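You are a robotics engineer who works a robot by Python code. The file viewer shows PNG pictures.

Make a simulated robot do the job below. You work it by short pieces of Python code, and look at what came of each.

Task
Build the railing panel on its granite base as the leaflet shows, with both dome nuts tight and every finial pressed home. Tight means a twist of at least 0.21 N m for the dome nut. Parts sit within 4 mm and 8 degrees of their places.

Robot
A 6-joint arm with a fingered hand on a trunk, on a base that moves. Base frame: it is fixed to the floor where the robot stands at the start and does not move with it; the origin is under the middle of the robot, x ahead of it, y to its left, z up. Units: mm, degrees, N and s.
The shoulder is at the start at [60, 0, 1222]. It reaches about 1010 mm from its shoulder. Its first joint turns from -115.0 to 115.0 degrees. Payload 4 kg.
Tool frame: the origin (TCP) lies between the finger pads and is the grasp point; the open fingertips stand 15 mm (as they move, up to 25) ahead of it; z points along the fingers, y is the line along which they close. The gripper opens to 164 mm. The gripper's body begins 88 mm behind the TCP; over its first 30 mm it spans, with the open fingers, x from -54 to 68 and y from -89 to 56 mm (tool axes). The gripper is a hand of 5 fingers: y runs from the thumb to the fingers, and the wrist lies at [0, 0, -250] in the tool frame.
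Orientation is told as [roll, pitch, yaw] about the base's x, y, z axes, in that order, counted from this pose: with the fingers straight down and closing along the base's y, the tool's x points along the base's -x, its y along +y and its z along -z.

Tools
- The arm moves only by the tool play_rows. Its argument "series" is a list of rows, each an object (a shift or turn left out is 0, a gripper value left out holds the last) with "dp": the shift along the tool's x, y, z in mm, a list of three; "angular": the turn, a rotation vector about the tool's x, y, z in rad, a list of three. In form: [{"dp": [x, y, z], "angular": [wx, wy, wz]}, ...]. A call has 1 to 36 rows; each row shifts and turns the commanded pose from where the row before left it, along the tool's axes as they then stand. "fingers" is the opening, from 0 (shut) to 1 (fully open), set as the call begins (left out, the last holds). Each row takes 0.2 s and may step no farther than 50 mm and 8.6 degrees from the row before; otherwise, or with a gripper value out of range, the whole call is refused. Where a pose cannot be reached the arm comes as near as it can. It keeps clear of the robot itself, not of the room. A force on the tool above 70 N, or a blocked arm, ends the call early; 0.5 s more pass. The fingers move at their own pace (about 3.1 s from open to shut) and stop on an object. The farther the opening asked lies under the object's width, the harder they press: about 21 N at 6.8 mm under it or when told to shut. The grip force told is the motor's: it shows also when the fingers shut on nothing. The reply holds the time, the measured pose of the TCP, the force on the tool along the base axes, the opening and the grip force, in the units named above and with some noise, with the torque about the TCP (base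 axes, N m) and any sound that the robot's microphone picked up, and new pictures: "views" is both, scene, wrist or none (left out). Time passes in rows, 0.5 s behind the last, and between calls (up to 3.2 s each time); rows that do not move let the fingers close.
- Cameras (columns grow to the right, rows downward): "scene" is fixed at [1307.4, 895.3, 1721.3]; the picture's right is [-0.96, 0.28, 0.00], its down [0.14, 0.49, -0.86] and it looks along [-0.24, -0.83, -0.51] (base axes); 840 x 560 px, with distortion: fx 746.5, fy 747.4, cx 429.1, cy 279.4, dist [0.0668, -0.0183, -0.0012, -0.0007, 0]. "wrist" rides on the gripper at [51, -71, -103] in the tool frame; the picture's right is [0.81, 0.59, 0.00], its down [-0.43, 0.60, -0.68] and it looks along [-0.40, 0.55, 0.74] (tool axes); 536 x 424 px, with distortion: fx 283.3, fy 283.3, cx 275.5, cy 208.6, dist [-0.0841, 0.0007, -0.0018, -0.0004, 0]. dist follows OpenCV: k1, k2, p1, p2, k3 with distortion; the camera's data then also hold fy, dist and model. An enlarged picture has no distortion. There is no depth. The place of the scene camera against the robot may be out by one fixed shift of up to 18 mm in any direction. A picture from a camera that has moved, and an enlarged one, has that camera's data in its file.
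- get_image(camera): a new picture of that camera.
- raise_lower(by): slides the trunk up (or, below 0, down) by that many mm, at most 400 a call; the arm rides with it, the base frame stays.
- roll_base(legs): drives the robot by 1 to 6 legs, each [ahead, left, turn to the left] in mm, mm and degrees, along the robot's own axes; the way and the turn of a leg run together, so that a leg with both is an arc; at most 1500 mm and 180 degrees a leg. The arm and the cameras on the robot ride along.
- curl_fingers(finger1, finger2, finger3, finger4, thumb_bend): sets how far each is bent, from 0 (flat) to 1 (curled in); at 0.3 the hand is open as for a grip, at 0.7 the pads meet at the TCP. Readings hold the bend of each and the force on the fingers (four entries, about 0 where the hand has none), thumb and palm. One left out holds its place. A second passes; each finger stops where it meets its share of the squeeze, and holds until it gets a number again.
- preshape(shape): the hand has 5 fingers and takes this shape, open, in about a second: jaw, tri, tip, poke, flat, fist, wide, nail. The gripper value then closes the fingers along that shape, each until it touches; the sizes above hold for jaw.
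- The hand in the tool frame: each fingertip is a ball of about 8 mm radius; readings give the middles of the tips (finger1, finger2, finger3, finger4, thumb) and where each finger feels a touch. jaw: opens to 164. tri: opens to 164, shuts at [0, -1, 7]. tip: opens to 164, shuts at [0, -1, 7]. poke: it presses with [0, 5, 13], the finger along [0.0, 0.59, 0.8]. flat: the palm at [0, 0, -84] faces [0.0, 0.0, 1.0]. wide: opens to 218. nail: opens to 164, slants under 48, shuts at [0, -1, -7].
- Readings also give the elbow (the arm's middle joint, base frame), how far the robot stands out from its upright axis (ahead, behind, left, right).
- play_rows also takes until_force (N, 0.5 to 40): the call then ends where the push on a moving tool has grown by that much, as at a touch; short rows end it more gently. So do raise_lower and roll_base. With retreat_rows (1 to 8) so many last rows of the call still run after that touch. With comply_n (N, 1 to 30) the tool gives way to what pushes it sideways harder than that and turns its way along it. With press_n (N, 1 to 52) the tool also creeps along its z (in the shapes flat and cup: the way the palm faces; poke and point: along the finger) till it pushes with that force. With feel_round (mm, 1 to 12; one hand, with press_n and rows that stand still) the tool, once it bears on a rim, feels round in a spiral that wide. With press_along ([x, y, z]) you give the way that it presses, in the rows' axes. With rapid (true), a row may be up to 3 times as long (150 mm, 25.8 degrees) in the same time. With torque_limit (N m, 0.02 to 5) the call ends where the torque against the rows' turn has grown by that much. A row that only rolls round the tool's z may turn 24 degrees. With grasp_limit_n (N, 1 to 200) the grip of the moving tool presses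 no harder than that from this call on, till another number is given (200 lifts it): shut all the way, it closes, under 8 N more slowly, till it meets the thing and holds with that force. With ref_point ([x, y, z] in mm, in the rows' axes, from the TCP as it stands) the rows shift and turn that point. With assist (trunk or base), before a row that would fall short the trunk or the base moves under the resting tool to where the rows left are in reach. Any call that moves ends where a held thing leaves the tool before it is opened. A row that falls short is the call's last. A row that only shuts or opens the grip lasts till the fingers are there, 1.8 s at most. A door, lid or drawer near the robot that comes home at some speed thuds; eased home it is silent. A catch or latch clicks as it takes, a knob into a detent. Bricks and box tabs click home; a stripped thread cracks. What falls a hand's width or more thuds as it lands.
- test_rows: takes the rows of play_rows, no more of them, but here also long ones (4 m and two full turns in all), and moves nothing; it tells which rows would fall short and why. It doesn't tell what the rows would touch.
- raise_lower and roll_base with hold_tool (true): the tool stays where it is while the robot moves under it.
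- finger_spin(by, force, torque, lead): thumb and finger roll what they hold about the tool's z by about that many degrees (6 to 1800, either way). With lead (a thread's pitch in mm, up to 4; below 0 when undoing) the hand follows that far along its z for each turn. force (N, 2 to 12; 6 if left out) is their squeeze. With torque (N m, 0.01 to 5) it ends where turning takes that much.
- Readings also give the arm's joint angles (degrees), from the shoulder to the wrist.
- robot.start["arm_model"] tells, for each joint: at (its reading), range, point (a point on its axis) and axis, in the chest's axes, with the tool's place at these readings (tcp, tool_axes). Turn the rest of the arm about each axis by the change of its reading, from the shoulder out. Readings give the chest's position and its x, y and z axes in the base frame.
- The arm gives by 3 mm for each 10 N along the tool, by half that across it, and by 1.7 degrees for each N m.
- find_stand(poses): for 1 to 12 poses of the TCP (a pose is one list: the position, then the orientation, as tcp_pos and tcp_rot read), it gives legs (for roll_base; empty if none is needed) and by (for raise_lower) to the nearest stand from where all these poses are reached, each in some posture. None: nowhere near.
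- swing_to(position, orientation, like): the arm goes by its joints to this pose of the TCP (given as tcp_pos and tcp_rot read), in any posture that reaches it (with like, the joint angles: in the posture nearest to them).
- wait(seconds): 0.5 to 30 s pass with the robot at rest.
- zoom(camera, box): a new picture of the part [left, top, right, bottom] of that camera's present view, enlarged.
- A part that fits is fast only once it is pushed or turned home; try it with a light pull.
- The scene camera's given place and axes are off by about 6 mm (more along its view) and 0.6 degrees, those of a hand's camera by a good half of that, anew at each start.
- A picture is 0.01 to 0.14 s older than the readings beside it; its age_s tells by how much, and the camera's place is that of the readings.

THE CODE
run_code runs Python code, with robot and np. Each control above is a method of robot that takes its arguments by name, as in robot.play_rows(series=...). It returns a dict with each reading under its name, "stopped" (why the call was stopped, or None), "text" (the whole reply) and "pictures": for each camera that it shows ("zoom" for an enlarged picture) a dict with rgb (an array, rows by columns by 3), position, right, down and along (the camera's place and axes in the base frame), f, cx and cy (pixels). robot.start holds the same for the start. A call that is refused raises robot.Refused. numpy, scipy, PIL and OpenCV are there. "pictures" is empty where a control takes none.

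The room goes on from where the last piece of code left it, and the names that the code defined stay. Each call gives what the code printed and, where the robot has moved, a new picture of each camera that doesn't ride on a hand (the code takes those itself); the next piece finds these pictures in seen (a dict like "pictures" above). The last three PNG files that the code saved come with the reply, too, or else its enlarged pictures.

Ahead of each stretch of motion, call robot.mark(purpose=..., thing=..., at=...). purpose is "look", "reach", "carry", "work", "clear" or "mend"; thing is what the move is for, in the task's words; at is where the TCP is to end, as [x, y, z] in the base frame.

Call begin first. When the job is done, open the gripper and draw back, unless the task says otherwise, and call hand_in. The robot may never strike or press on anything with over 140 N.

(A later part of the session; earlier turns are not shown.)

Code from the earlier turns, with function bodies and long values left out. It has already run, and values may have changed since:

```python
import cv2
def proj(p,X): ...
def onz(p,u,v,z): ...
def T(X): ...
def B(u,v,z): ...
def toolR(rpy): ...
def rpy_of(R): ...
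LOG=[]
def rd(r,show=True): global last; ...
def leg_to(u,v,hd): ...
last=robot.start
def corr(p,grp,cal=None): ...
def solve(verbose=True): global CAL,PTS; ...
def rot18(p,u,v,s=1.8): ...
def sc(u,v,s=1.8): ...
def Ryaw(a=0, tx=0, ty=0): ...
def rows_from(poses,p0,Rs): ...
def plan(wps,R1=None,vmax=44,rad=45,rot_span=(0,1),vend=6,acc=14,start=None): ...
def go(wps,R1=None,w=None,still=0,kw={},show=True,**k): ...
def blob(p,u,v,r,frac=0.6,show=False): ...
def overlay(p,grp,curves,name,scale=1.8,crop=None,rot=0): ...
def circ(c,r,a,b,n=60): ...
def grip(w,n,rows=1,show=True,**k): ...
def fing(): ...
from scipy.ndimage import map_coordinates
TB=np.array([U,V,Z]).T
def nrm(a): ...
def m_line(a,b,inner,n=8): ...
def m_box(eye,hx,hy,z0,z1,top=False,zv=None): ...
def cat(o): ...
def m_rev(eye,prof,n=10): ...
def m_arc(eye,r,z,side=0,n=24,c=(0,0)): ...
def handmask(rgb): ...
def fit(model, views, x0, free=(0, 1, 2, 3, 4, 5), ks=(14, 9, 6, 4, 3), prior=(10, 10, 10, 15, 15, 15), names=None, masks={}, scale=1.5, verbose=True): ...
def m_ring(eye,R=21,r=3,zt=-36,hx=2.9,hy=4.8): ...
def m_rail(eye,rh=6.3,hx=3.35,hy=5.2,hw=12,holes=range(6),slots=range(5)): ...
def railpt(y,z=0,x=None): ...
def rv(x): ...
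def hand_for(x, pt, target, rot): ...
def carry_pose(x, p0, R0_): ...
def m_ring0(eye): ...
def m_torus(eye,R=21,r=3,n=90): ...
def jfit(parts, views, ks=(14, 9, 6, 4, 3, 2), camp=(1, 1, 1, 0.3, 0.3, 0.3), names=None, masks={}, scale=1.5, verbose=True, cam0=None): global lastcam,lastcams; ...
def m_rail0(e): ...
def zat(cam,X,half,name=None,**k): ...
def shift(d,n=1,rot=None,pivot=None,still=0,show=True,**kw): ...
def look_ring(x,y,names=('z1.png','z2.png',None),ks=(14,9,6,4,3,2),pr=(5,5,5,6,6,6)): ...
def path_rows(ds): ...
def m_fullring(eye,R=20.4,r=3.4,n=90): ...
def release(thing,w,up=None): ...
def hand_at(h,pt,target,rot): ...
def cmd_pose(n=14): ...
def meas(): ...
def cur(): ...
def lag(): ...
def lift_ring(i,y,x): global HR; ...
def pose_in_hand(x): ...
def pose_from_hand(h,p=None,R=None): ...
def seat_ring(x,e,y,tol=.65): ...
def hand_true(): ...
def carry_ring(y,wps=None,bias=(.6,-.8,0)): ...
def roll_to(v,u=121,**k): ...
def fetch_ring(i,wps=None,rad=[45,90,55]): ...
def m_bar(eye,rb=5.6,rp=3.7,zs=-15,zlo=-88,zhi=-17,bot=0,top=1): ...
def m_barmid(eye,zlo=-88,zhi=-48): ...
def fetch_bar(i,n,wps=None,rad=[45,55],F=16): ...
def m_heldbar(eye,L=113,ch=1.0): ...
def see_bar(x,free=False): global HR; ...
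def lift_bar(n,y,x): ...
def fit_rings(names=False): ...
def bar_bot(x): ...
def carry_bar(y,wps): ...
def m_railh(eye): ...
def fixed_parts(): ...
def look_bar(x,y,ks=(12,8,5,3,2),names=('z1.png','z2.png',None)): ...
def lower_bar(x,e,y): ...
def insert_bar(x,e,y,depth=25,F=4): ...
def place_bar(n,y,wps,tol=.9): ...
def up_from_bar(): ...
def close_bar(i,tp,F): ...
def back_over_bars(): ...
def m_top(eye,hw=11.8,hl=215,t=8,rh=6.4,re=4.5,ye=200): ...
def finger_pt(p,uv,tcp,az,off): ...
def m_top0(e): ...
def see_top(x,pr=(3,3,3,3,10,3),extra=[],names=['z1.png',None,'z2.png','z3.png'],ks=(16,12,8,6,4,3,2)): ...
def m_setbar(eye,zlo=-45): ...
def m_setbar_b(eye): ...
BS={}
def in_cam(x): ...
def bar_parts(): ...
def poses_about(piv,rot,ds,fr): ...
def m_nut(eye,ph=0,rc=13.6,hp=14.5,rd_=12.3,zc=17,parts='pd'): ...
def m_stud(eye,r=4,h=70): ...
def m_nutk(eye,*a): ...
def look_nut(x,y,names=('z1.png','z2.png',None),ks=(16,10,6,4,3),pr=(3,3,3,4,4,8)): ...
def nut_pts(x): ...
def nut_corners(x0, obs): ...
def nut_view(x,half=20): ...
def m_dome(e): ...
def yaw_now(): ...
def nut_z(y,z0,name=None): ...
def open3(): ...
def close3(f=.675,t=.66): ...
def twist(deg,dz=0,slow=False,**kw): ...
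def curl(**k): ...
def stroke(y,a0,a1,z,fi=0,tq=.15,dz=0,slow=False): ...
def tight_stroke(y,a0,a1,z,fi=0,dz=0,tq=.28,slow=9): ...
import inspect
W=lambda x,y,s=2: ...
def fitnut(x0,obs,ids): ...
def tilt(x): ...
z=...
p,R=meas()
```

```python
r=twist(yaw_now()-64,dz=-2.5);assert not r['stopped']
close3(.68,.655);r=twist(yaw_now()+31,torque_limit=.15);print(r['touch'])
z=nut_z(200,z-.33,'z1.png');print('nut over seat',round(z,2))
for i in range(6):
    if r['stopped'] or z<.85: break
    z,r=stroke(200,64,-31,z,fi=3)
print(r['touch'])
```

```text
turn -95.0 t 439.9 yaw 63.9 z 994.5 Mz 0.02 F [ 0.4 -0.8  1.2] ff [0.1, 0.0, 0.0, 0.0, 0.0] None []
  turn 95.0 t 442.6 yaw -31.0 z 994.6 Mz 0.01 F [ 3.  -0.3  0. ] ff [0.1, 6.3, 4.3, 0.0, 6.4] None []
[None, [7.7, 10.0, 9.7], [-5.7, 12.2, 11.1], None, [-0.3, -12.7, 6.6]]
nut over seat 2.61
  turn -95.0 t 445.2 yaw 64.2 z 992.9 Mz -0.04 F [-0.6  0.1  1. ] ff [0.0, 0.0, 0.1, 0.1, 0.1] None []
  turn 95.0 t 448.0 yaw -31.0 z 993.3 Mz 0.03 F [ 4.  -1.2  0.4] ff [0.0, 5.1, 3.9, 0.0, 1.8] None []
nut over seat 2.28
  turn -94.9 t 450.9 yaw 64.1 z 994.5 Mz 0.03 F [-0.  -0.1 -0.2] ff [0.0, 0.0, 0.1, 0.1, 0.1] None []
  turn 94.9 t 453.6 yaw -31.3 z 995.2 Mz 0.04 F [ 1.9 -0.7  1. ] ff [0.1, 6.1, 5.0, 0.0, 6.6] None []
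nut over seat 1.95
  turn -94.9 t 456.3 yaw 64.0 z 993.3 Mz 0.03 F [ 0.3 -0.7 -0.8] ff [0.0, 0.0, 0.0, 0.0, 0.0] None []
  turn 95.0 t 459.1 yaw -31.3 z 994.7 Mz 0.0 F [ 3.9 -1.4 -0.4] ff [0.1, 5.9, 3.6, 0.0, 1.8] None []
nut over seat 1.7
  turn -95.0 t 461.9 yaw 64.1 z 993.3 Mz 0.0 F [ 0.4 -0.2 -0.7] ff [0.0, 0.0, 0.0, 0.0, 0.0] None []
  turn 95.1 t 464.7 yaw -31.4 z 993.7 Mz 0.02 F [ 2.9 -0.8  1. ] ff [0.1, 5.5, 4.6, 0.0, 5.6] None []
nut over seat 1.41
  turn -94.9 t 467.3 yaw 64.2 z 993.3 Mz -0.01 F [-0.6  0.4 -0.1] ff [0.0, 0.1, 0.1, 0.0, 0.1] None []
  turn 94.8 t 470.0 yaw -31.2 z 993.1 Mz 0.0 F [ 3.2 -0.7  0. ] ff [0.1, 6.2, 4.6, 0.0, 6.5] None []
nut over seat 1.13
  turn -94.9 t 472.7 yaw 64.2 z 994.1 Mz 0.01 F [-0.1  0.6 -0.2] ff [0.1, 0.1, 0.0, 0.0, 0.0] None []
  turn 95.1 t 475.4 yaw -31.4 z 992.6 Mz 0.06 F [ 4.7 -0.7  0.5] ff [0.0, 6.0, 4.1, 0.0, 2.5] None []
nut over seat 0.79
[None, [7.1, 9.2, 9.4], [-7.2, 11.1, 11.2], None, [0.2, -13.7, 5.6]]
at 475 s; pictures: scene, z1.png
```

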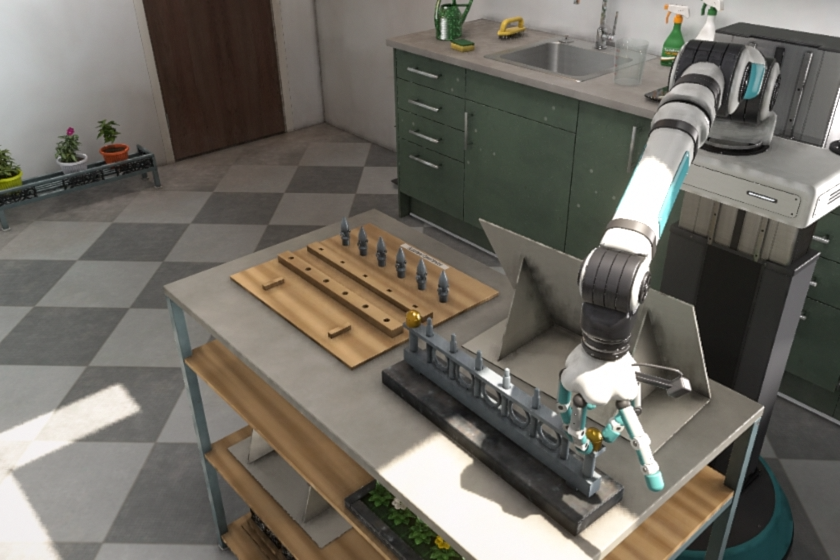

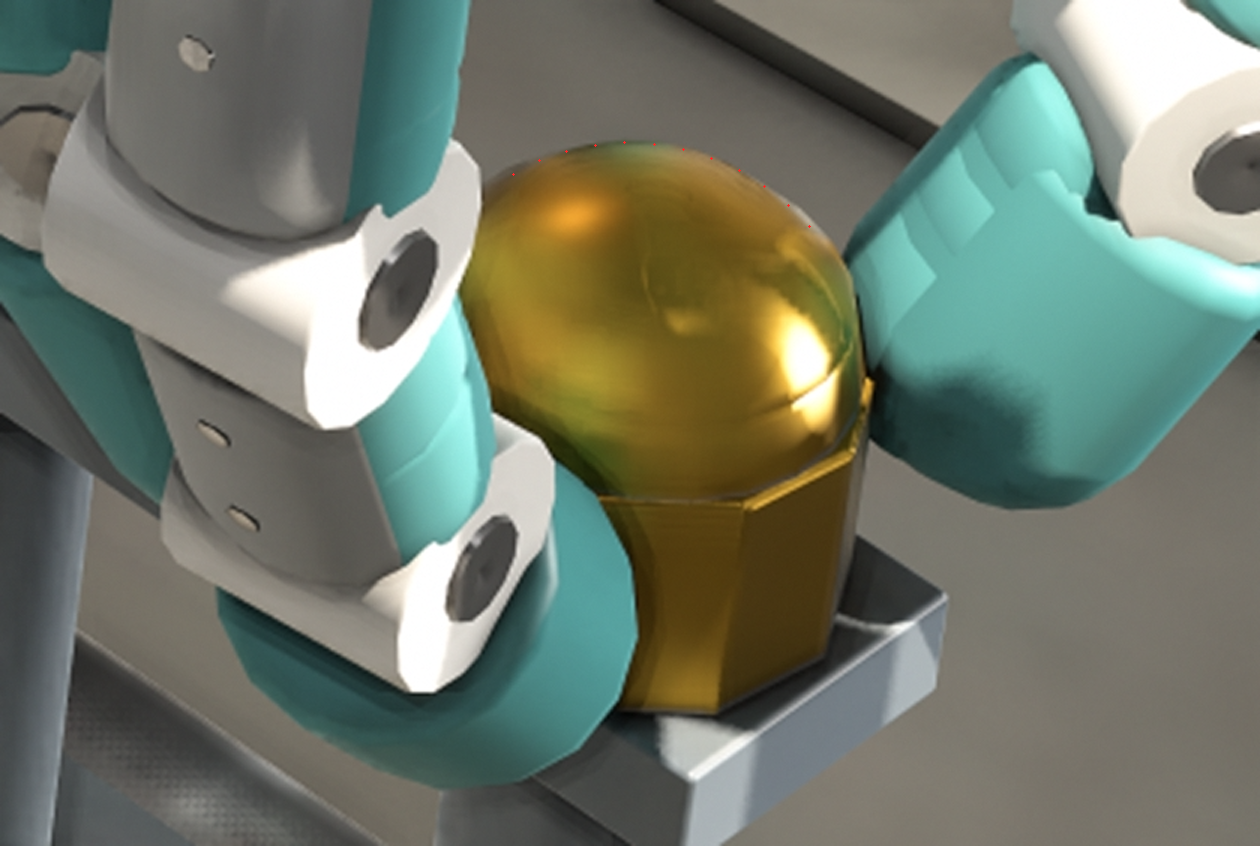

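```python
for i in range(4):
    z,r=tight_stroke(200,64,-31,z,fi=3,dz=(1.0 if i==0 else 0),tq=.29,slow=(14 if i==0 else 9))
    print(r['touch'],r['fingertips'],r['moment'])
    if r['stopped'] or r['moment'][2]>.15: break
```

```text
turn -95.1 t 478.4 yaw 63.9 z 993.5 Mz 0.0 F [0.7 0.  0. ] ff [0.0, 0.1, 0.0, 0.1, 0.0] None []
  grip [0.01, 0.63, 0.63, 0.39, 0.7] [0.1, 4.9, 4.0, 0.1, 11.9, 0.0] 10.3 [-3.  -4.1  4.8] [-0.09, 0.04, -0.04]
  turn 95.0 t 481.4 yaw -30.9 z 994.0 Mz 0.05 F [-2.  -0.7  5.1] ff [0.0, 5.4, 4.9, 0.0, 10.4] None []
nut over seat 0.43
[None, [7.6, 10.7, 9.1], [-7.3, 12.5, 10.1], None, [0.1, -12.2, 11.4]] [[112.1, -36.0, -11.6], [11.7, 14.3, 9.2], [-11.9, 17.0, 10.1], [-67.6, -21.9, 7.0], [0.3, -16.9, 10.7]] [0.01, 0.06, 0.05]
  turn -95.0 t 484.1 yaw 64.2 z 993.0 Mz 0.02 F [-0.2  1.2  0.1] ff [0.0, 0.1, 0.0, 0.1, 0.1] None []
  grip [0.01, 0.63, 0.62, 0.39, 0.7] [0.0, 4.2, 4.9, 0.1, 12.0, 0.0] 10.8 [-2.8 -3.9  5. ] [-0.1, -0.01, -0.02]
  turn 94.9 t 488.0 yaw -30.9 z 993.1 Mz 0.05 F [-0.1  3.1  2.6] ff [0.0, 4.5, 6.2, 0.1, 8.5] None []
nut over seat 0.26
[None, [8.1, 10.9, 8.4], [-8.1, 14.3, 11.5], None, [-2.6, -11.8, 11.1]] [[112.1, -36.0, -11.6], [13.8, 11.6, 9.5], [-10.3, 19.3, 10.3], [-67.6, -21.9, 7.0], [0.2, -16.4, 10.6]] [-0.04, 0.01, 0.05]
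  turn -95.0 t 490.7 yaw 64.3 z 992.7 Mz -0.01 F [-0.2  0.2 -0.7] ff [0.0, 0.0, 0.0, 0.0, 0.1] None []
  grip [0.01, 0.63, 0.62, 0.39, 0.7] [0.1, 4.7, 5.1, 0.0, 12.3, 0.0] 11.3 [-2.8 -3.4  3.2] [-0.07, -0.03, -0.01]
  turn 95.0 t 495.2 yaw -30.7 z 991.8 Mz 0.1 F [ 2.4  8.1 -0.5] ff [0.1, 3.2, 7.7, 0.0, 8.9] None []
nut over seat 0.2
[None, [7.1, 7.2, 8.3], [-6.7, 16.4, 9.4], None, [-2.1, -11.2, 11.4]] [[112.1, -36.0, -11.6], [13.0, 9.9, 7.7], [-5.6, 21.5, 8.8], [-67.6, -21.9, 7.0], [0.4, -16.7, 10.9]] [0.07, 0.03, 0.1]
  turn -95.0 t 497.9 yaw 64.2 z 991.3 Mz 0.02 F [-1.   0.7  0.2] ff [0.0, 0.0, 0.1, 0.0, 0.1] None []
  grip [0.01, 0.63, 0.63, 0.39, 0.7] [0.0, 4.2, 4.5, 0.0, 11.5, 0.1] 9.8 [-2.  -4.6  4.1] [-0.12, 0.02, 0.03]
  turn 94.9 t 501.8 yaw -30.5 z 992.9 Mz 0.12 F [ 0.2  5.2 -0.4] ff [0.1, 2.5, 8.6, 0.0, 9.2] None []
nut over seat 0.17
[None, [5.2, 10.8, 8.5], [-4.6, 16.3, 8.7], None, [-3.0, -11.4, 10.4]] [[112.1, -36.0, -11.6], [11.4, 13.9, 8.8], [-2.8, 20.2, 9.5], [-67.6, -21.9, 7.0], [0.5, -16.5, 11.0]] [0.04, 0.04, 0.12]
at 502 s; pictures: scene, z1.png
```

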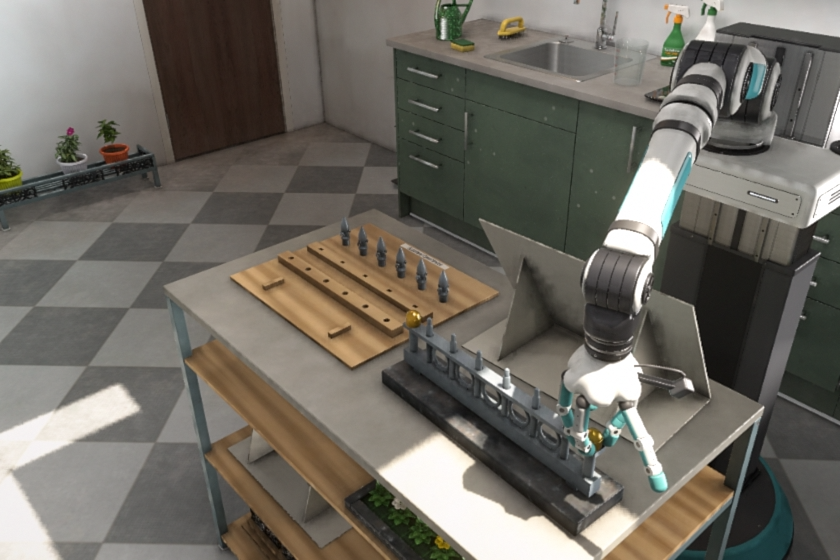

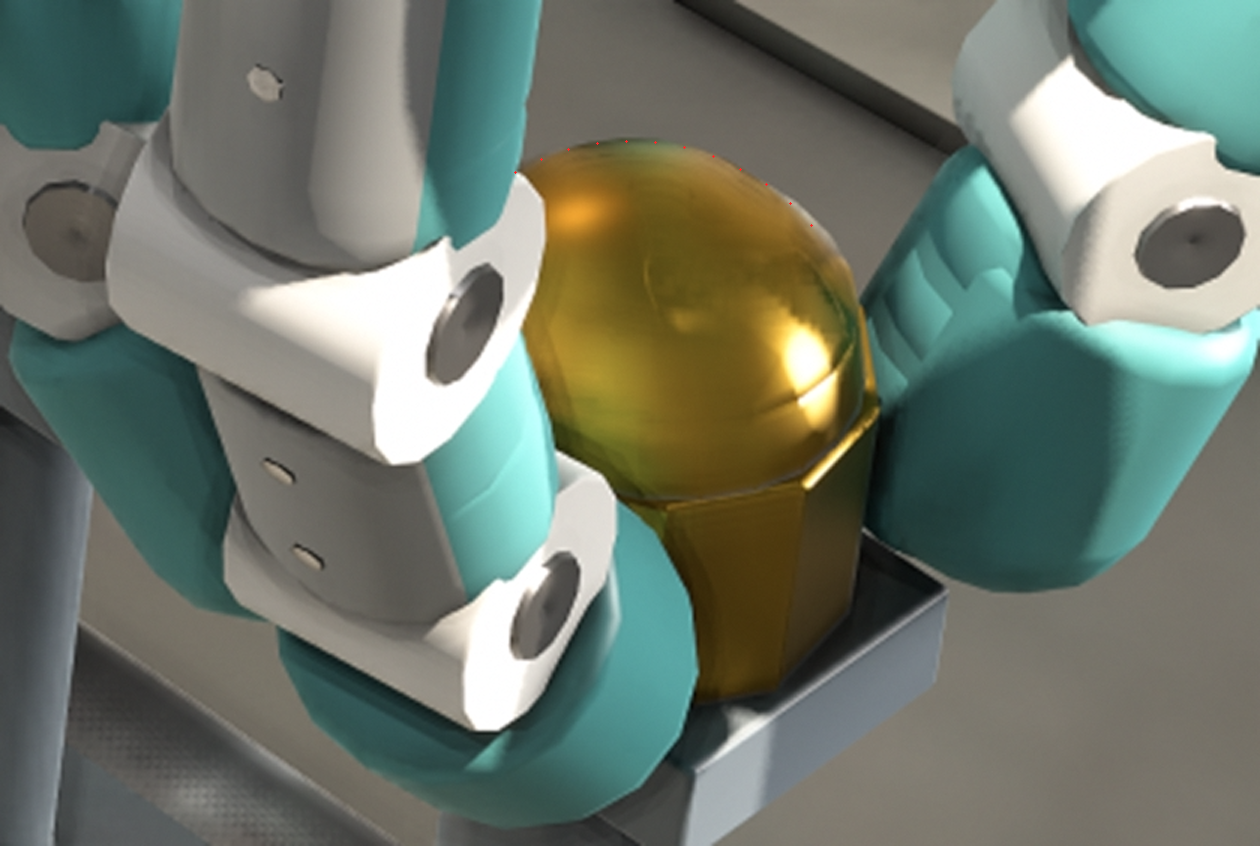

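```python
r=grip(36,200);print(r['shape'],r['bend'],r['finger forces'],r['fingertips'])
assert max(r['finger forces'][:5])<1
a0=4 if r['shape'] in('tip','tri') else -8
r=twist(yaw_now()-a0,dz=2.3);print(r['shape'],r['bend'],r['fingertips'],T(r['tcp_pos']).round(1))
assert max(r['finger forces'][:5])<1 and not r['stopped']
a=zat('scene',TB@railpt(160,75),50,'z1.png',scale=1.5)
```

```text
T [ 863.9 -204.1  992.7] rot [0.0, -0.2, -95.5] F [-0.   0.1 -0.5] M [0.01 0.02 0.01] w 36.5 gf 0.0 stop None t 503.5
tip [0.0, 0.61, 0.61, 0.0, 0.61] [0.0, 0.0, 0.1, 0.0, 0.1, 0.0] [[113.0, -35.9, -11.6], [16.2, 21.5, 6.9], [-15.5, 21.6, 7.4], [-113.4, -37.2, -10.7], [-0.1, -26.7, 7.1]]
  turn -34.9 t 504.6 yaw 4.3 z 990.0 Mz -0.04 F [0.1 0.4 0.2] ff [0.0, 0.0, 0.1, 0.0, 0.0] None []
tip [0.0, 0.61, 0.61, 0.0, 0.61] [[113.0, -35.9, -11.6], [14.8, 21.4, 6.4], [-15.5, 21.6, 7.4], [-111.6, -36.7, -10.1], [0.4, -26.1, 6.0]] [ 863.7 -202.8  990. ]
at 505 s; pictures: scene, z1.png
```

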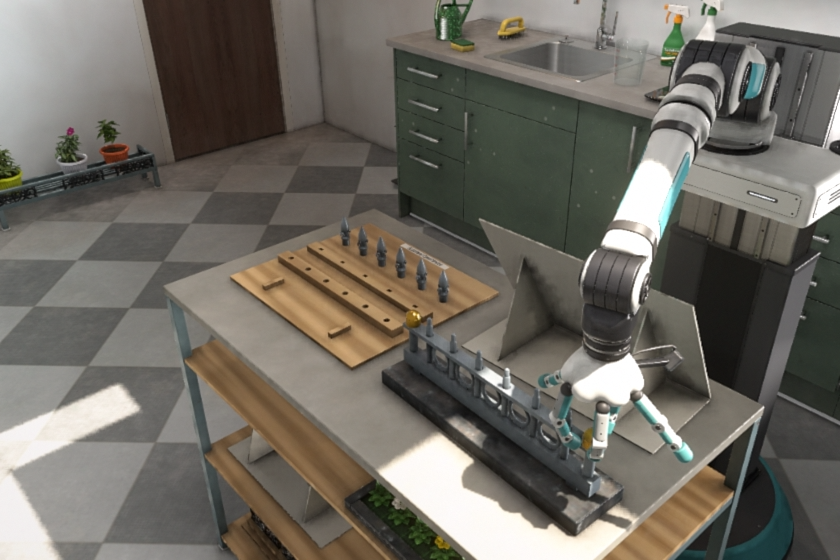

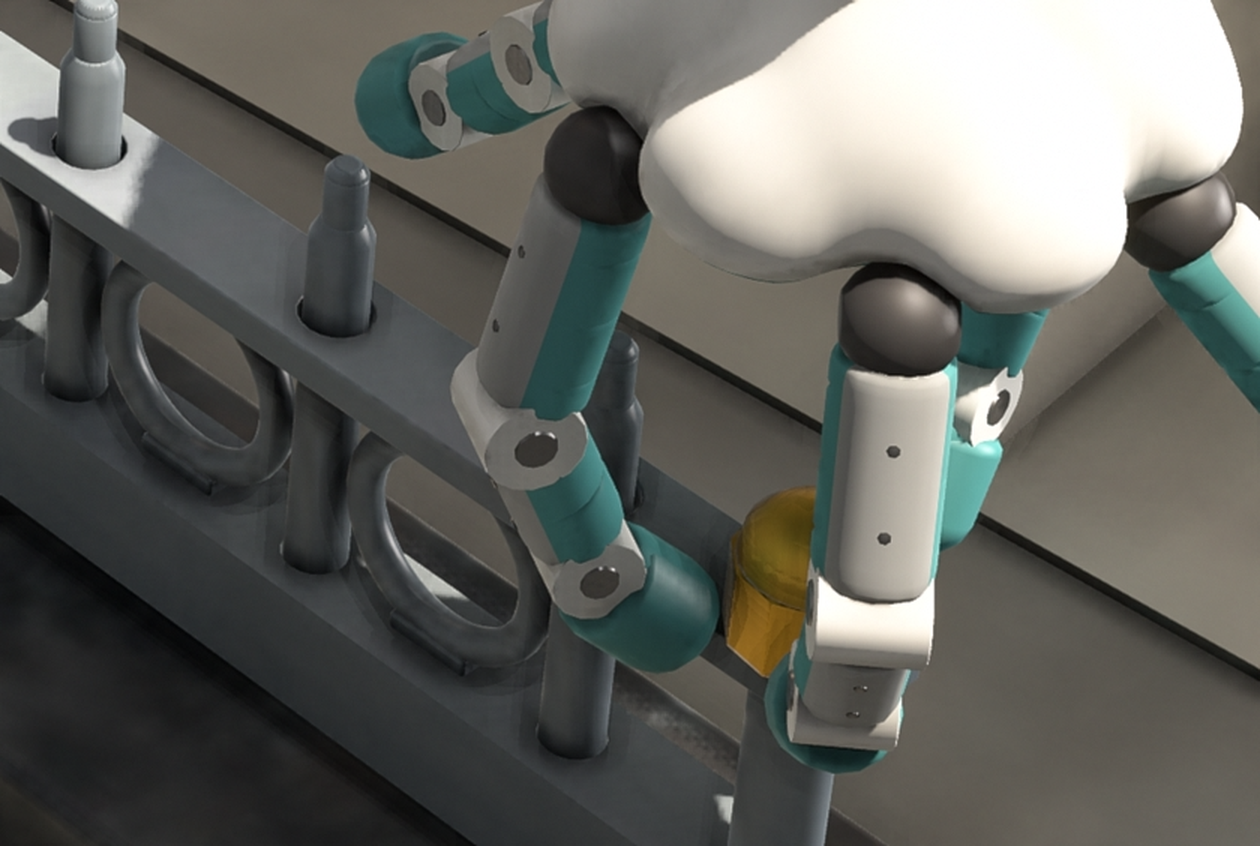

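```python
r=grip(0,22,rows=2);print(r['bend'],r['finger forces'],r['fingertips'],r['touch'])
m0=r['moment'][2]
r=twist(yaw_now()+30,torque_limit=.29,slow=3.5)
print(r['text'])
a=zat('scene',TB@railpt(200,66),20,'z1.png',scale=1.5)
```

```text
T [ 865.5 -204.1  989.5] rot [0.0, 0.0, -60.7] F [2.5 0.2 0. ] M [-0.03  0.01 -0.02] w 22.6 gf 18.1 stop None t 505.9
[0.11, 0.65, 0.64, 0.13, 0.64] [0.0, 7.8, 9.5, 0.1, 12.8, 0.0] [[106.9, -33.7, -6.4], [10.3, 15.5, 5.9], [-11.0, 16.5, 6.5], [-104.9, -33.8, -4.1], [0.1, -19.2, 6.2]] [None, [7.2, 9.9, 6.4], [-9.3, 11.0, 6.7], None, [-1.9, -13.8, 6.4]]
  turn 34.0 t 509.1 yaw -20.3 z 989.0 Mz 0.26 F [-1.4  1.4  0.1] ff [0.0, 13.7, 13.3, 0.0, 17.9] stopped in row 8: the torque grew by the amount asked; the commanded pose is now the measured one []
time_s: 509.1
tcp_pos: [869.4, 185.2, 989.0]
tcp_rot: [-0.2, -0.3, -85.0]
wrist_force: [-1.9, 0.7, 0.1]
moment: [-0.02, 0.0, 0.26]
width: 22.6
finger_force: 21.1
shape: tip
bend: [0.27, 0.66, 0.65, 0.27, 0.64]
finger forces: [0.0, 13.7, 13.3, 0.0, 17.9, 0.0]
fingertips: [[89.2, -29.4, 5.6], [12.7, 13.0, 5.9], [-12.8, 13.9, 7.0], [-89.0, -28.7, 4.9], [-0.1, -16.7, 5.4]]
touch: [-, [8.9, 8.5, 5.7], [-10.5, 9.8, 7.2], -, [0.0, -12.6, 4.4]]
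joint angles: [-18.0, 67.0, 0.0, 50.5, 0.0, 62.6, 38.5]
elbow: [593.4, -80.6, 1394.2]
joints allow a turn about the tool's z of: [130.0, -210.0]
trunk travel left (down, up): [-820.0, 170.0]
robot x, y, heading: [294.4, -338.0, 25.3]
stands out: [806.0, 338.0, 326.0, 319.0]
chest position: [296.1, -333.4, 1292.0]
chest axes: [[0.9028, 0.4301, -0.0023], [-0.4301, 0.9028, -0.0019], [0.0013, 0.0027, 1.0]]
stopped in row 8: the torque grew by the amount asked; the commanded pose is now the measured one
at 509 s; pictures: scene, z1.png
```

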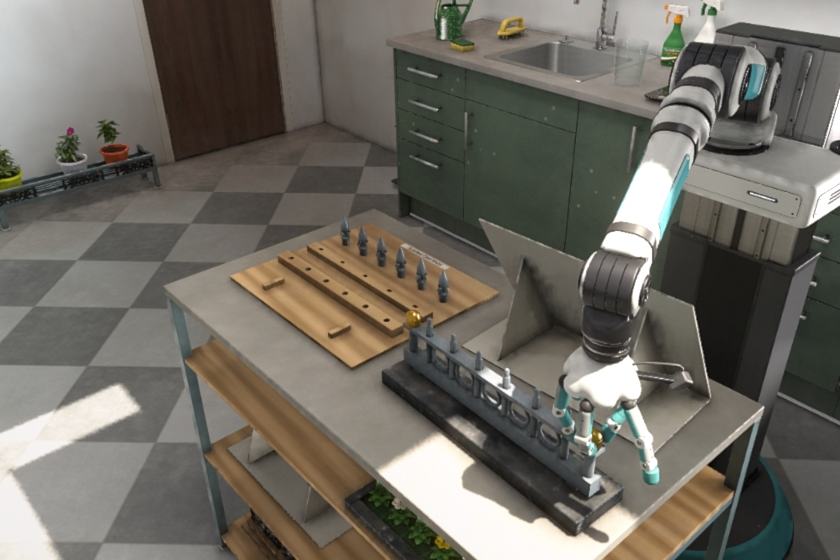

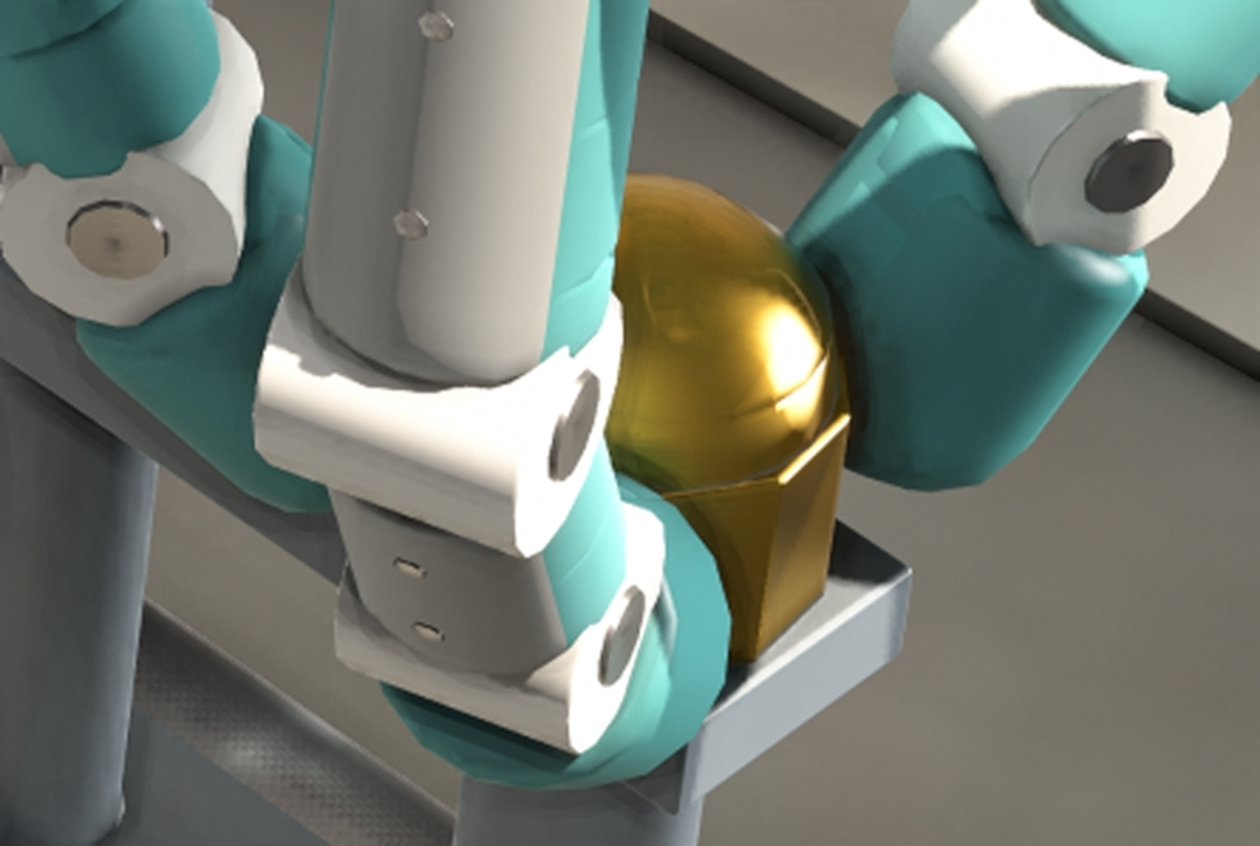

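```python
r=twist(5,torque_limit=.07,slow=1.7)
print(r['text'])
```

```text
turn 5 t 510.2 yaw -25.3 z 989.0 Mz 0.3 F [-2.2  0.5  1.5] ff [0.0, 16.0, 14.6, 0.0, 18.9] None []
time_s: 510.2
tcp_pos: [869.4, 185.0, 989.0]
tcp_rot: [-0.1, -0.1, -90.0]
wrist_force: [-2.2, -0.5, 1.5]
moment: [-0.06, -0.01, 0.3]
width: 22.2
finger_force: 20.7
shape: tip
bend: [0.27, 0.65, 0.65, 0.27, 0.65]
finger forces: [0.0, 16.0, 14.6, 0.0, 18.9, 0.0]
fingertips: [[89.2, -29.4, 5.6], [12.7, 13.0, 5.9], [-12.9, 15.9, 7.7], [-89.0, -28.7, 4.9], [0.8, -16.6, 5.6]]
touch: [-, [9.3, 11.1, 6.7], [-9.4, 10.6, 6.4], -, [2.0, -12.5, 6.0]]
joint angles: [-18.0, 67.0, 0.0, 50.6, 0.1, 62.4, 43.5]
elbow: [593.4, -80.6, 1394.2]
joints allow a turn about the tool's z of: [120.0, -210.0]
trunk travel left (down, up): [-820.0, 170.0]
robot x, y, heading: [294.5, -338.0, 25.3]
stands out: [806.0, 338.0, 327.0, 319.0]
chest position: [295.9, -334.0, 1292.0]
chest axes: [[0.9029, 0.4299, -0.002], [-0.4299, 0.9029, -0.0017], [0.0011, 0.0024, 1.0]]
at 510 s; pictures: scene
```

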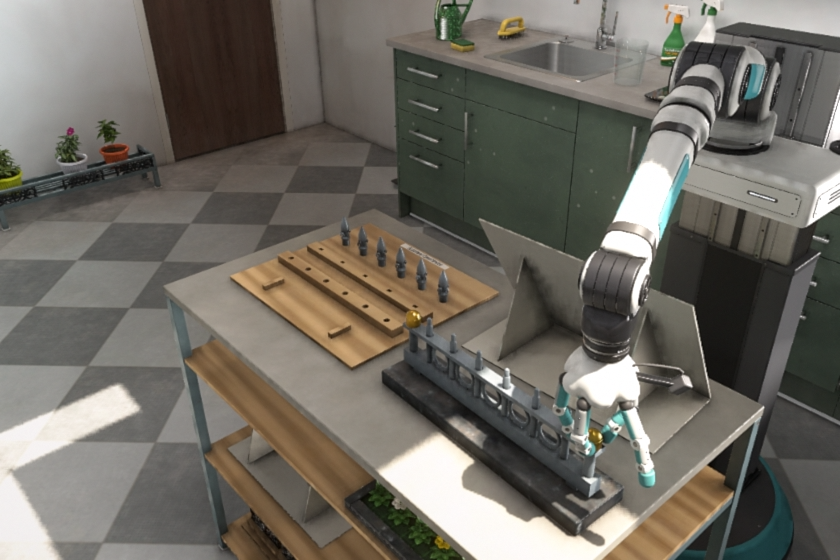

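```python
fa=zat('scene',B(639,-760,893),26,'z1.png',scale=1.5)
fb=zat('scene',B(639,-930,893),62,'z2.png',scale=1.5)
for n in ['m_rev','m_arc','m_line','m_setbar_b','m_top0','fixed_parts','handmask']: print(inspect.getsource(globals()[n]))
print(np.array(BS).round(1))
```

```text
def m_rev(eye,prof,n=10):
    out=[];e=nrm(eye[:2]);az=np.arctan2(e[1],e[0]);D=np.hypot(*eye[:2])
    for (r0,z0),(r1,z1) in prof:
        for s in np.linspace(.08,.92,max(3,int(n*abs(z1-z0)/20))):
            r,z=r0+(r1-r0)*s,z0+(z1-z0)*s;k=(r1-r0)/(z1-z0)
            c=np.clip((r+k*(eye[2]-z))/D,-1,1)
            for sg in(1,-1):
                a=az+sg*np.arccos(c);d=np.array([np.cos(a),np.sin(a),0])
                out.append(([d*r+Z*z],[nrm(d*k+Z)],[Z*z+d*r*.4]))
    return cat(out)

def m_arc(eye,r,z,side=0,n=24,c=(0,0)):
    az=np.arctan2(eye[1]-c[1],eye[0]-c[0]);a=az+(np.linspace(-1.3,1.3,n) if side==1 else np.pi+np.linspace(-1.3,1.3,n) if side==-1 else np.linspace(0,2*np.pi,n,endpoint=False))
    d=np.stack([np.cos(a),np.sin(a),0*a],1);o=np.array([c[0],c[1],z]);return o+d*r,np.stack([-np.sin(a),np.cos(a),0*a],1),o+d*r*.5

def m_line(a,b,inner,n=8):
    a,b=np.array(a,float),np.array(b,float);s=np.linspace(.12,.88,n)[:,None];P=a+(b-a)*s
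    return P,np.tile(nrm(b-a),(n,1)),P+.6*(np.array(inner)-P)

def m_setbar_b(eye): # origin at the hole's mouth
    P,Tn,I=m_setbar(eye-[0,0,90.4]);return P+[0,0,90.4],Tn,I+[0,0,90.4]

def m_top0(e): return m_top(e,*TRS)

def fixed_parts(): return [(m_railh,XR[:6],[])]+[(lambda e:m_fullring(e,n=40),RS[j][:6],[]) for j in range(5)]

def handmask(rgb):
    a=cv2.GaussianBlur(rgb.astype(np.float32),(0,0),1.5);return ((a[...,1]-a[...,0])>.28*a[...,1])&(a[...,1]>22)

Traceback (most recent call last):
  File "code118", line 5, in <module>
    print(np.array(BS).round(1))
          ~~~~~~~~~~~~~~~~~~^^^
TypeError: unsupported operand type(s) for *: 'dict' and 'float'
at 510 s; pictures: z1.png, z2.png
```

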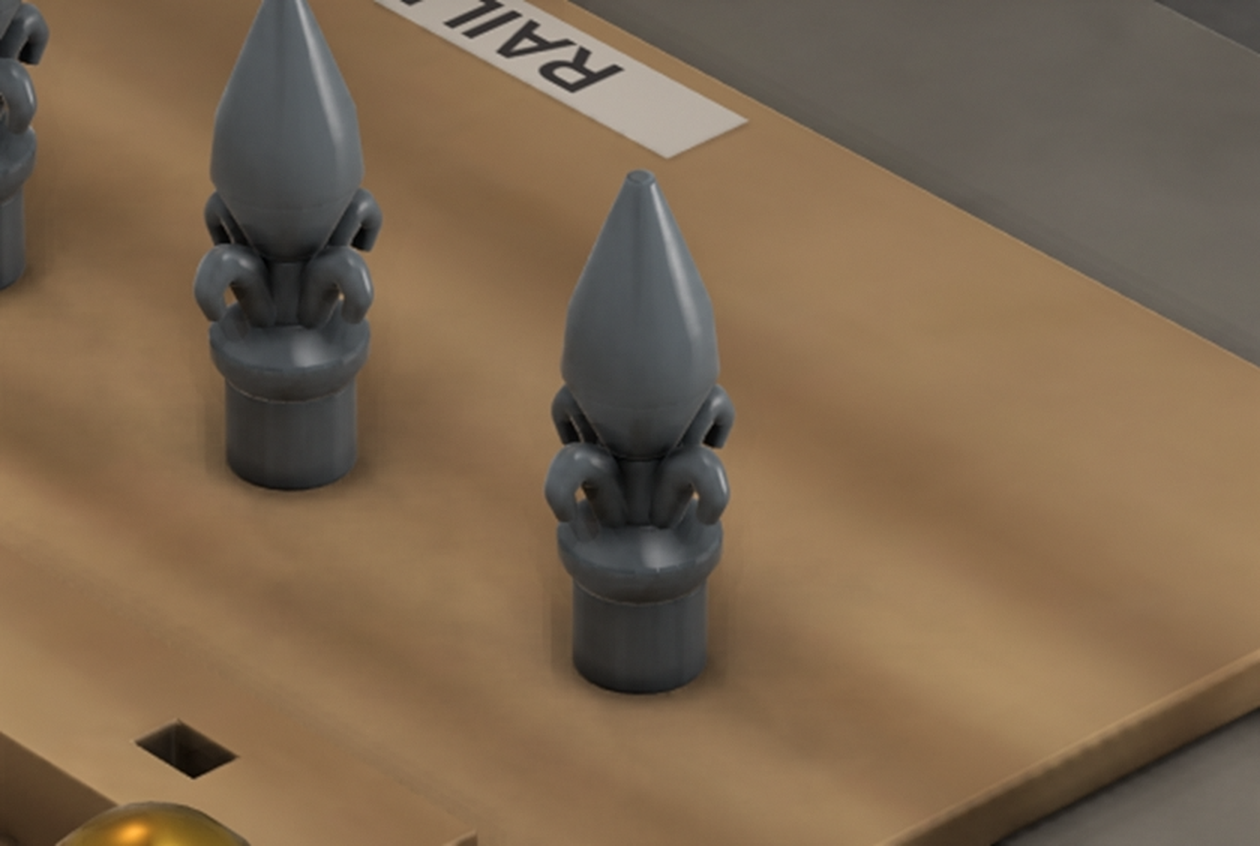

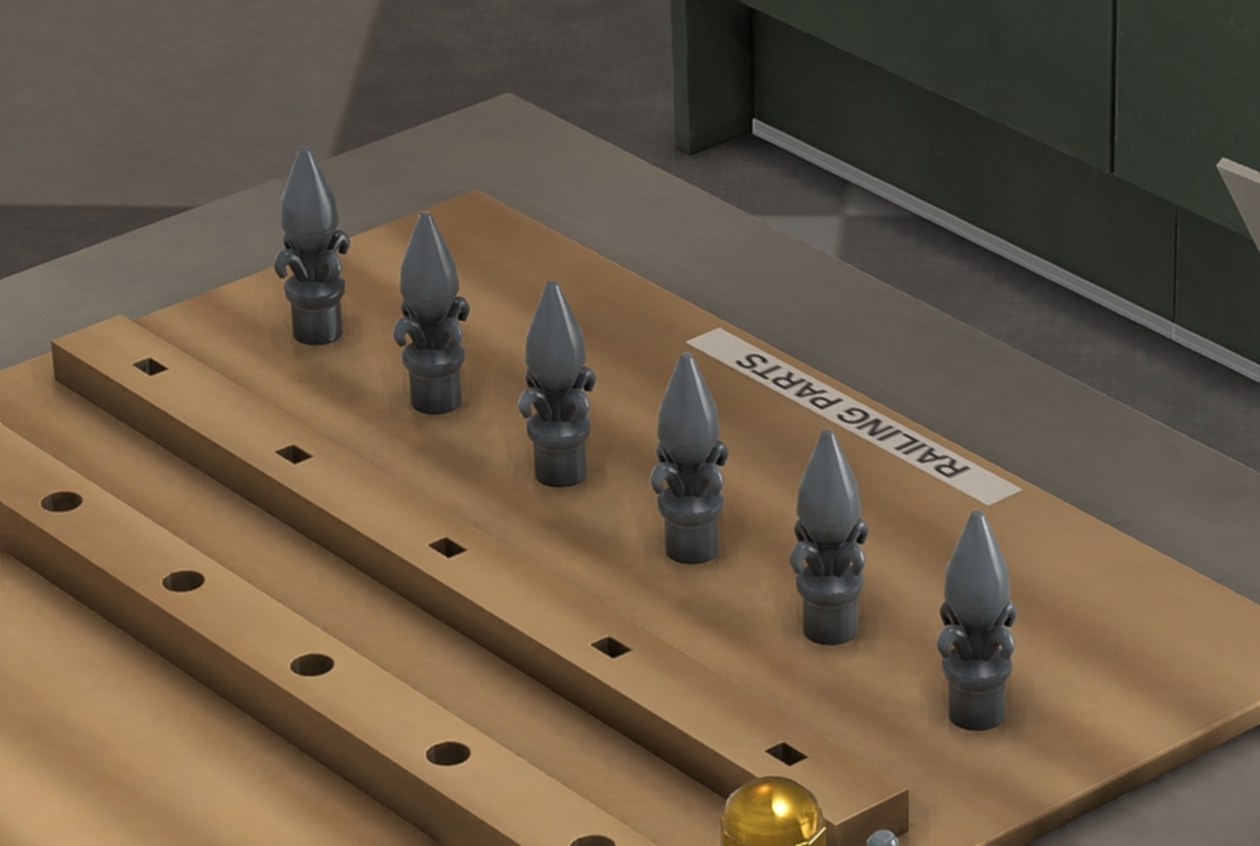

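```python
print({k:np.round(v,1) for k,v in BS.items()})
q=corr(fa,'S');rgb=np.asarray(fa['rgb']).astype(float)
m=cv2.GaussianBlur((rgb[...,0]-rgb[...,2])/(rgb.sum(-1)+1),(0,0),.8)
c0=B(639,-757.5,857.3);e=nrm((q['position']-c0)*[1,1,0]);side=np.array([-e[1],e[0],0])
for zz in range(0,77,3):
    s=np.arange(-22,22,.1);uv=proj(q,c0+[0,0,zz]+s[:,None]*side);v=map_coordinates(m,[uv[:,1],uv[:,0]],order=1)<.08
    if v.any(): print(zz,round(s[v].min(),1),round(s[v].max(),1),'r',round((s[v].max()-s[v].min())/2,1),'c',round((s[v].max()+s[v].min())/2,1))
print(T(onz(q,*W(641,177,1.5),931.3)))
```

```text
{0: array([ 853.7, -559.9,  914.4,   -0.2,    0.3,    0. ]), 1: array([ 855.6, -498. ,  914.4,   -0.3,    0.4,    0. ]), 2: array([ 857.3, -436. ,  914.3,   -0.3,    0.5,    0. ]), 3: array([ 859.1, -374. ,  914.3,   -0.1,    0.2,    0. ]), 4: array([ 860.9, -311.9,  914.2,   -0.3,    0.3,    0. ]), 5: array([ 862.8, -250.1,  914.2,   -0.1,    0.4,    0. ])}
0 -8.7 8.4 r 8.6 c -0.1
3 -8.9 8.4 r 8.7 c -0.2
6 -8.9 8.4 r 8.7 c -0.2
9 -8.9 8.3 r 8.6 c -0.3
12 -9.0 8.3 r 8.7 c -0.3
15 -10.1 9.4 r 9.8 c -0.3
18 -11.0 10.3 r 10.7 c -0.3
21 -11.2 10.3 r 10.8 c -0.4
24 -11.9 10.7 r 11.3 c -0.6
27 -12.9 11.3 r 12.1 c -0.8
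30 -12.3 10.6 r 11.5 c -0.8
33 -10.5 8.8 r 9.7 c -0.8
36 -11.1 11.4 r 11.3 c 0.2
39 -11.8 11.9 r 11.9 c 0.1
42 -10.8 10.5 r 10.7 c -0.1
45 -10.5 9.9 r 10.2 c -0.3
48 -10.3 9.6 r 10.0 c -0.3
51 -10.1 9.3 r 9.7 c -0.4
54 -9.9 9.0 r 9.5 c -0.4
57 -9.0 8.2 r 8.6 c -0.4
60 -7.9 7.0 r 7.5 c -0.4
63 -6.7 5.8 r 6.3 c -0.4
66 -5.6 4.7 r 5.2 c -0.4
69 -4.4 3.5 r 4.0 c -0.4
72 -3.1 2.2 r 2.7 c -0.4
75 -1.3 0.5 r 0.9 c -0.4
[ 639.39 -757.7   931.3 ]
at 510 s; pictures: none, as the robot has not moved
```

```python
FP=[8.65,10.0,9.0,5.6,1.9]
def m_fin(eye,rb=8.65,r46=10.0,r54=9.0,r63=5.6,r74=1.9):
    o=[m_rev(eye,[((rb,0),(rb,12))],n=14),m_rev(eye,[((r46,46),(r54,54)),((r54,54),(r63,63.5)),((r63,63.5),(r74,74))],n=12),m_arc(eye,rb,0,1,n=16),m_arc(eye,r74,74,-1,n=6)]
    return cat(o)
FIN={}
for k in range(6):
    c=np.array([639.3,-757.7-70*k,857.3]);a=zat('scene',TB@(c+[0,0,37]),30)
    x=jfit([(m_fin,list(c)+[0,0,0]+FP,[3,3,0,0,0,0]+[.5]*5)],[(a,'S')],ks=(14,8,5,3),verbose=False,names=['z1.png'] if k==0 else None)[0]
    FIN[k]=x[:6].copy();print(k,x.round(2))
```

```text
0 [ 639.02 -758.22  857.3     0.      0.      0.      8.83   10.24    9.49
    5.96    1.74]
1 [ 639.08 -828.32  857.3     0.      0.      0.      8.86   10.18    9.44
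    5.91    1.7 ]
2 [ 639.32 -898.13  857.3     0.      0.      0.      8.87   10.3     9.45
    5.96    1.82]
3 [ 639.43 -968.24  857.3     0.      0.      0.      8.81   10.28    9.42
    5.97    1.78]
4 [  639.44 -1038.28   857.3      0.       0.       0.       8.83    10.21
     9.38     5.9      1.74]
5 [  639.42 -1108.68   857.3      0.       0.       0.       8.81    10.14
     9.13     5.85     1.81]
at 510 s; pictures: z1.png
```

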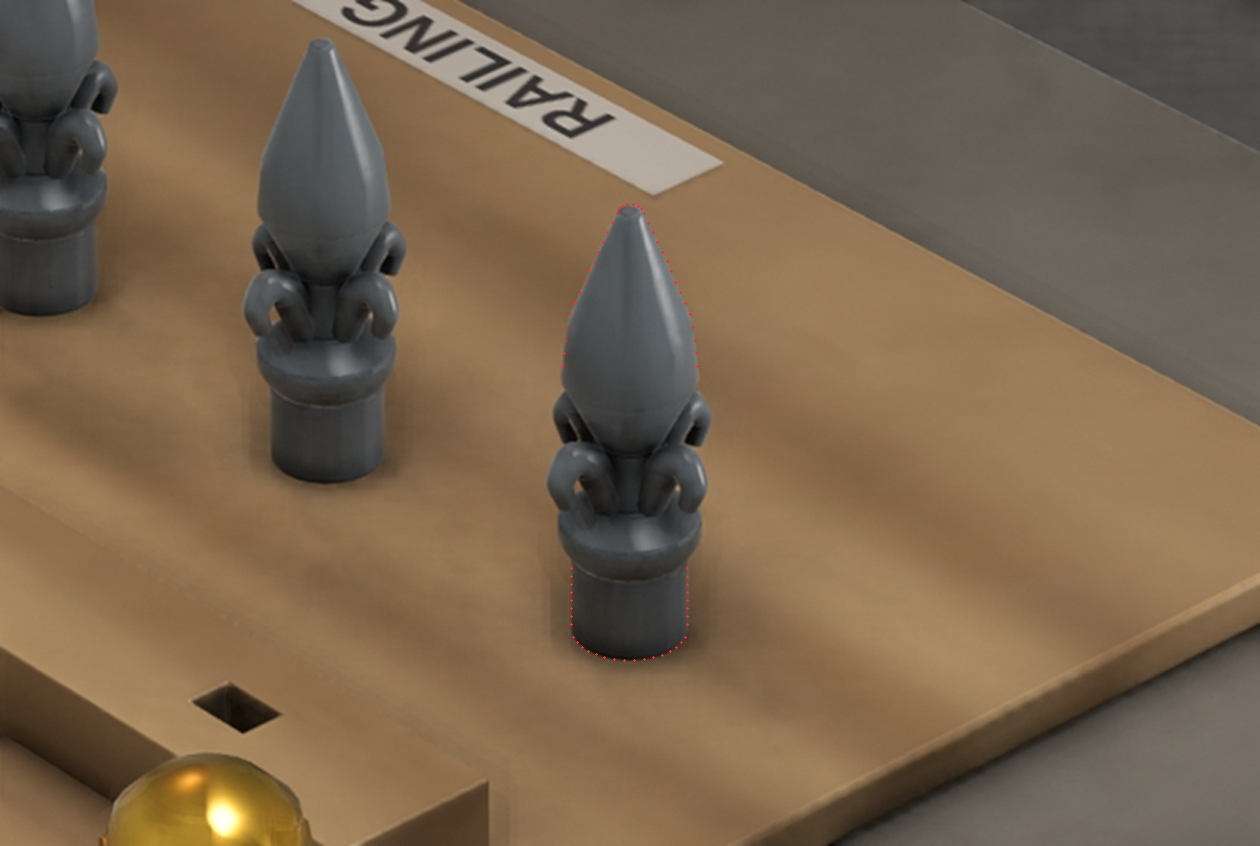

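```python
FP=[8.8,10.2,9.4,5.9,1.75];m_fin.__defaults__=tuple(FP)
r=release('second dome nut',40);print(r['finger forces'],r['bend'])
assert max(r['finger forces'][:5])<1
GZ=55.5
def look_fin(x,pr=(4,4,1.5,1,1,0),names=('z1.png','z2.png'),ks=(20,12,7,4,3),extra=[],hs=30,hw=75):
    P=TB@(x[:3]+[0,0,37]);a=zat('scene',P,hs);b=zat('wrist',P,hw)
    return jfit([(m_fin,list(x[:6]),pr)]+extra,[(a,'S'),(b,'w')],ks=ks,names=names,camp=(1.5,1.5,1,.2,.2,.2))[0]
p=T(cur()[0]);f=FIN[0]
robot.mark(purpose='reach',thing='first finial',at=list(map(float,TB@(f[:3]+[0,0,GZ]))))
r=go([(p[0],p[1],1068),(795,-772,1030),(f[0],f[1],1005),(f[0],f[1],946)],Ryaw(0),rad=[40,70,45],rot_span=(.12,.6))
x=look_fin(f);print('hand by camera',hand_true().round(1))
```

```text
T [ 865.7 -204.5  989.3] rot [-0.2, -0.3, -90.5] F [ 0.4  0.2 -0.6] M [ 0.03 -0.03 -0.01] w 40.7 gf 0.0 stop None t 511.7
[0.0, 0.0, 0.1, 0.1, 0.0, 0.0] [0.02, 0.6, 0.6, 0.09, 0.6]
T [ 639.1 -758.1  946.6] rot [0.1, 0.0, -64.7] F [-0.2 -0.2 -0.6] M [-0.    0.02  0.  ] w 40.6 gf 0.1 stop None t 517.2
 part [ 639.34 -757.83  857.64   -0.02    0.08    0.  ]
 cam [ 0.32  0.26  0.41  0.   -0.02 -0.  ] inliers [[(48, 50)], [(59, 63)]]
hand by camera [ 639.7 -758.   946.5]
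at 517 s; pictures: scene, z1.png, z2.png
```

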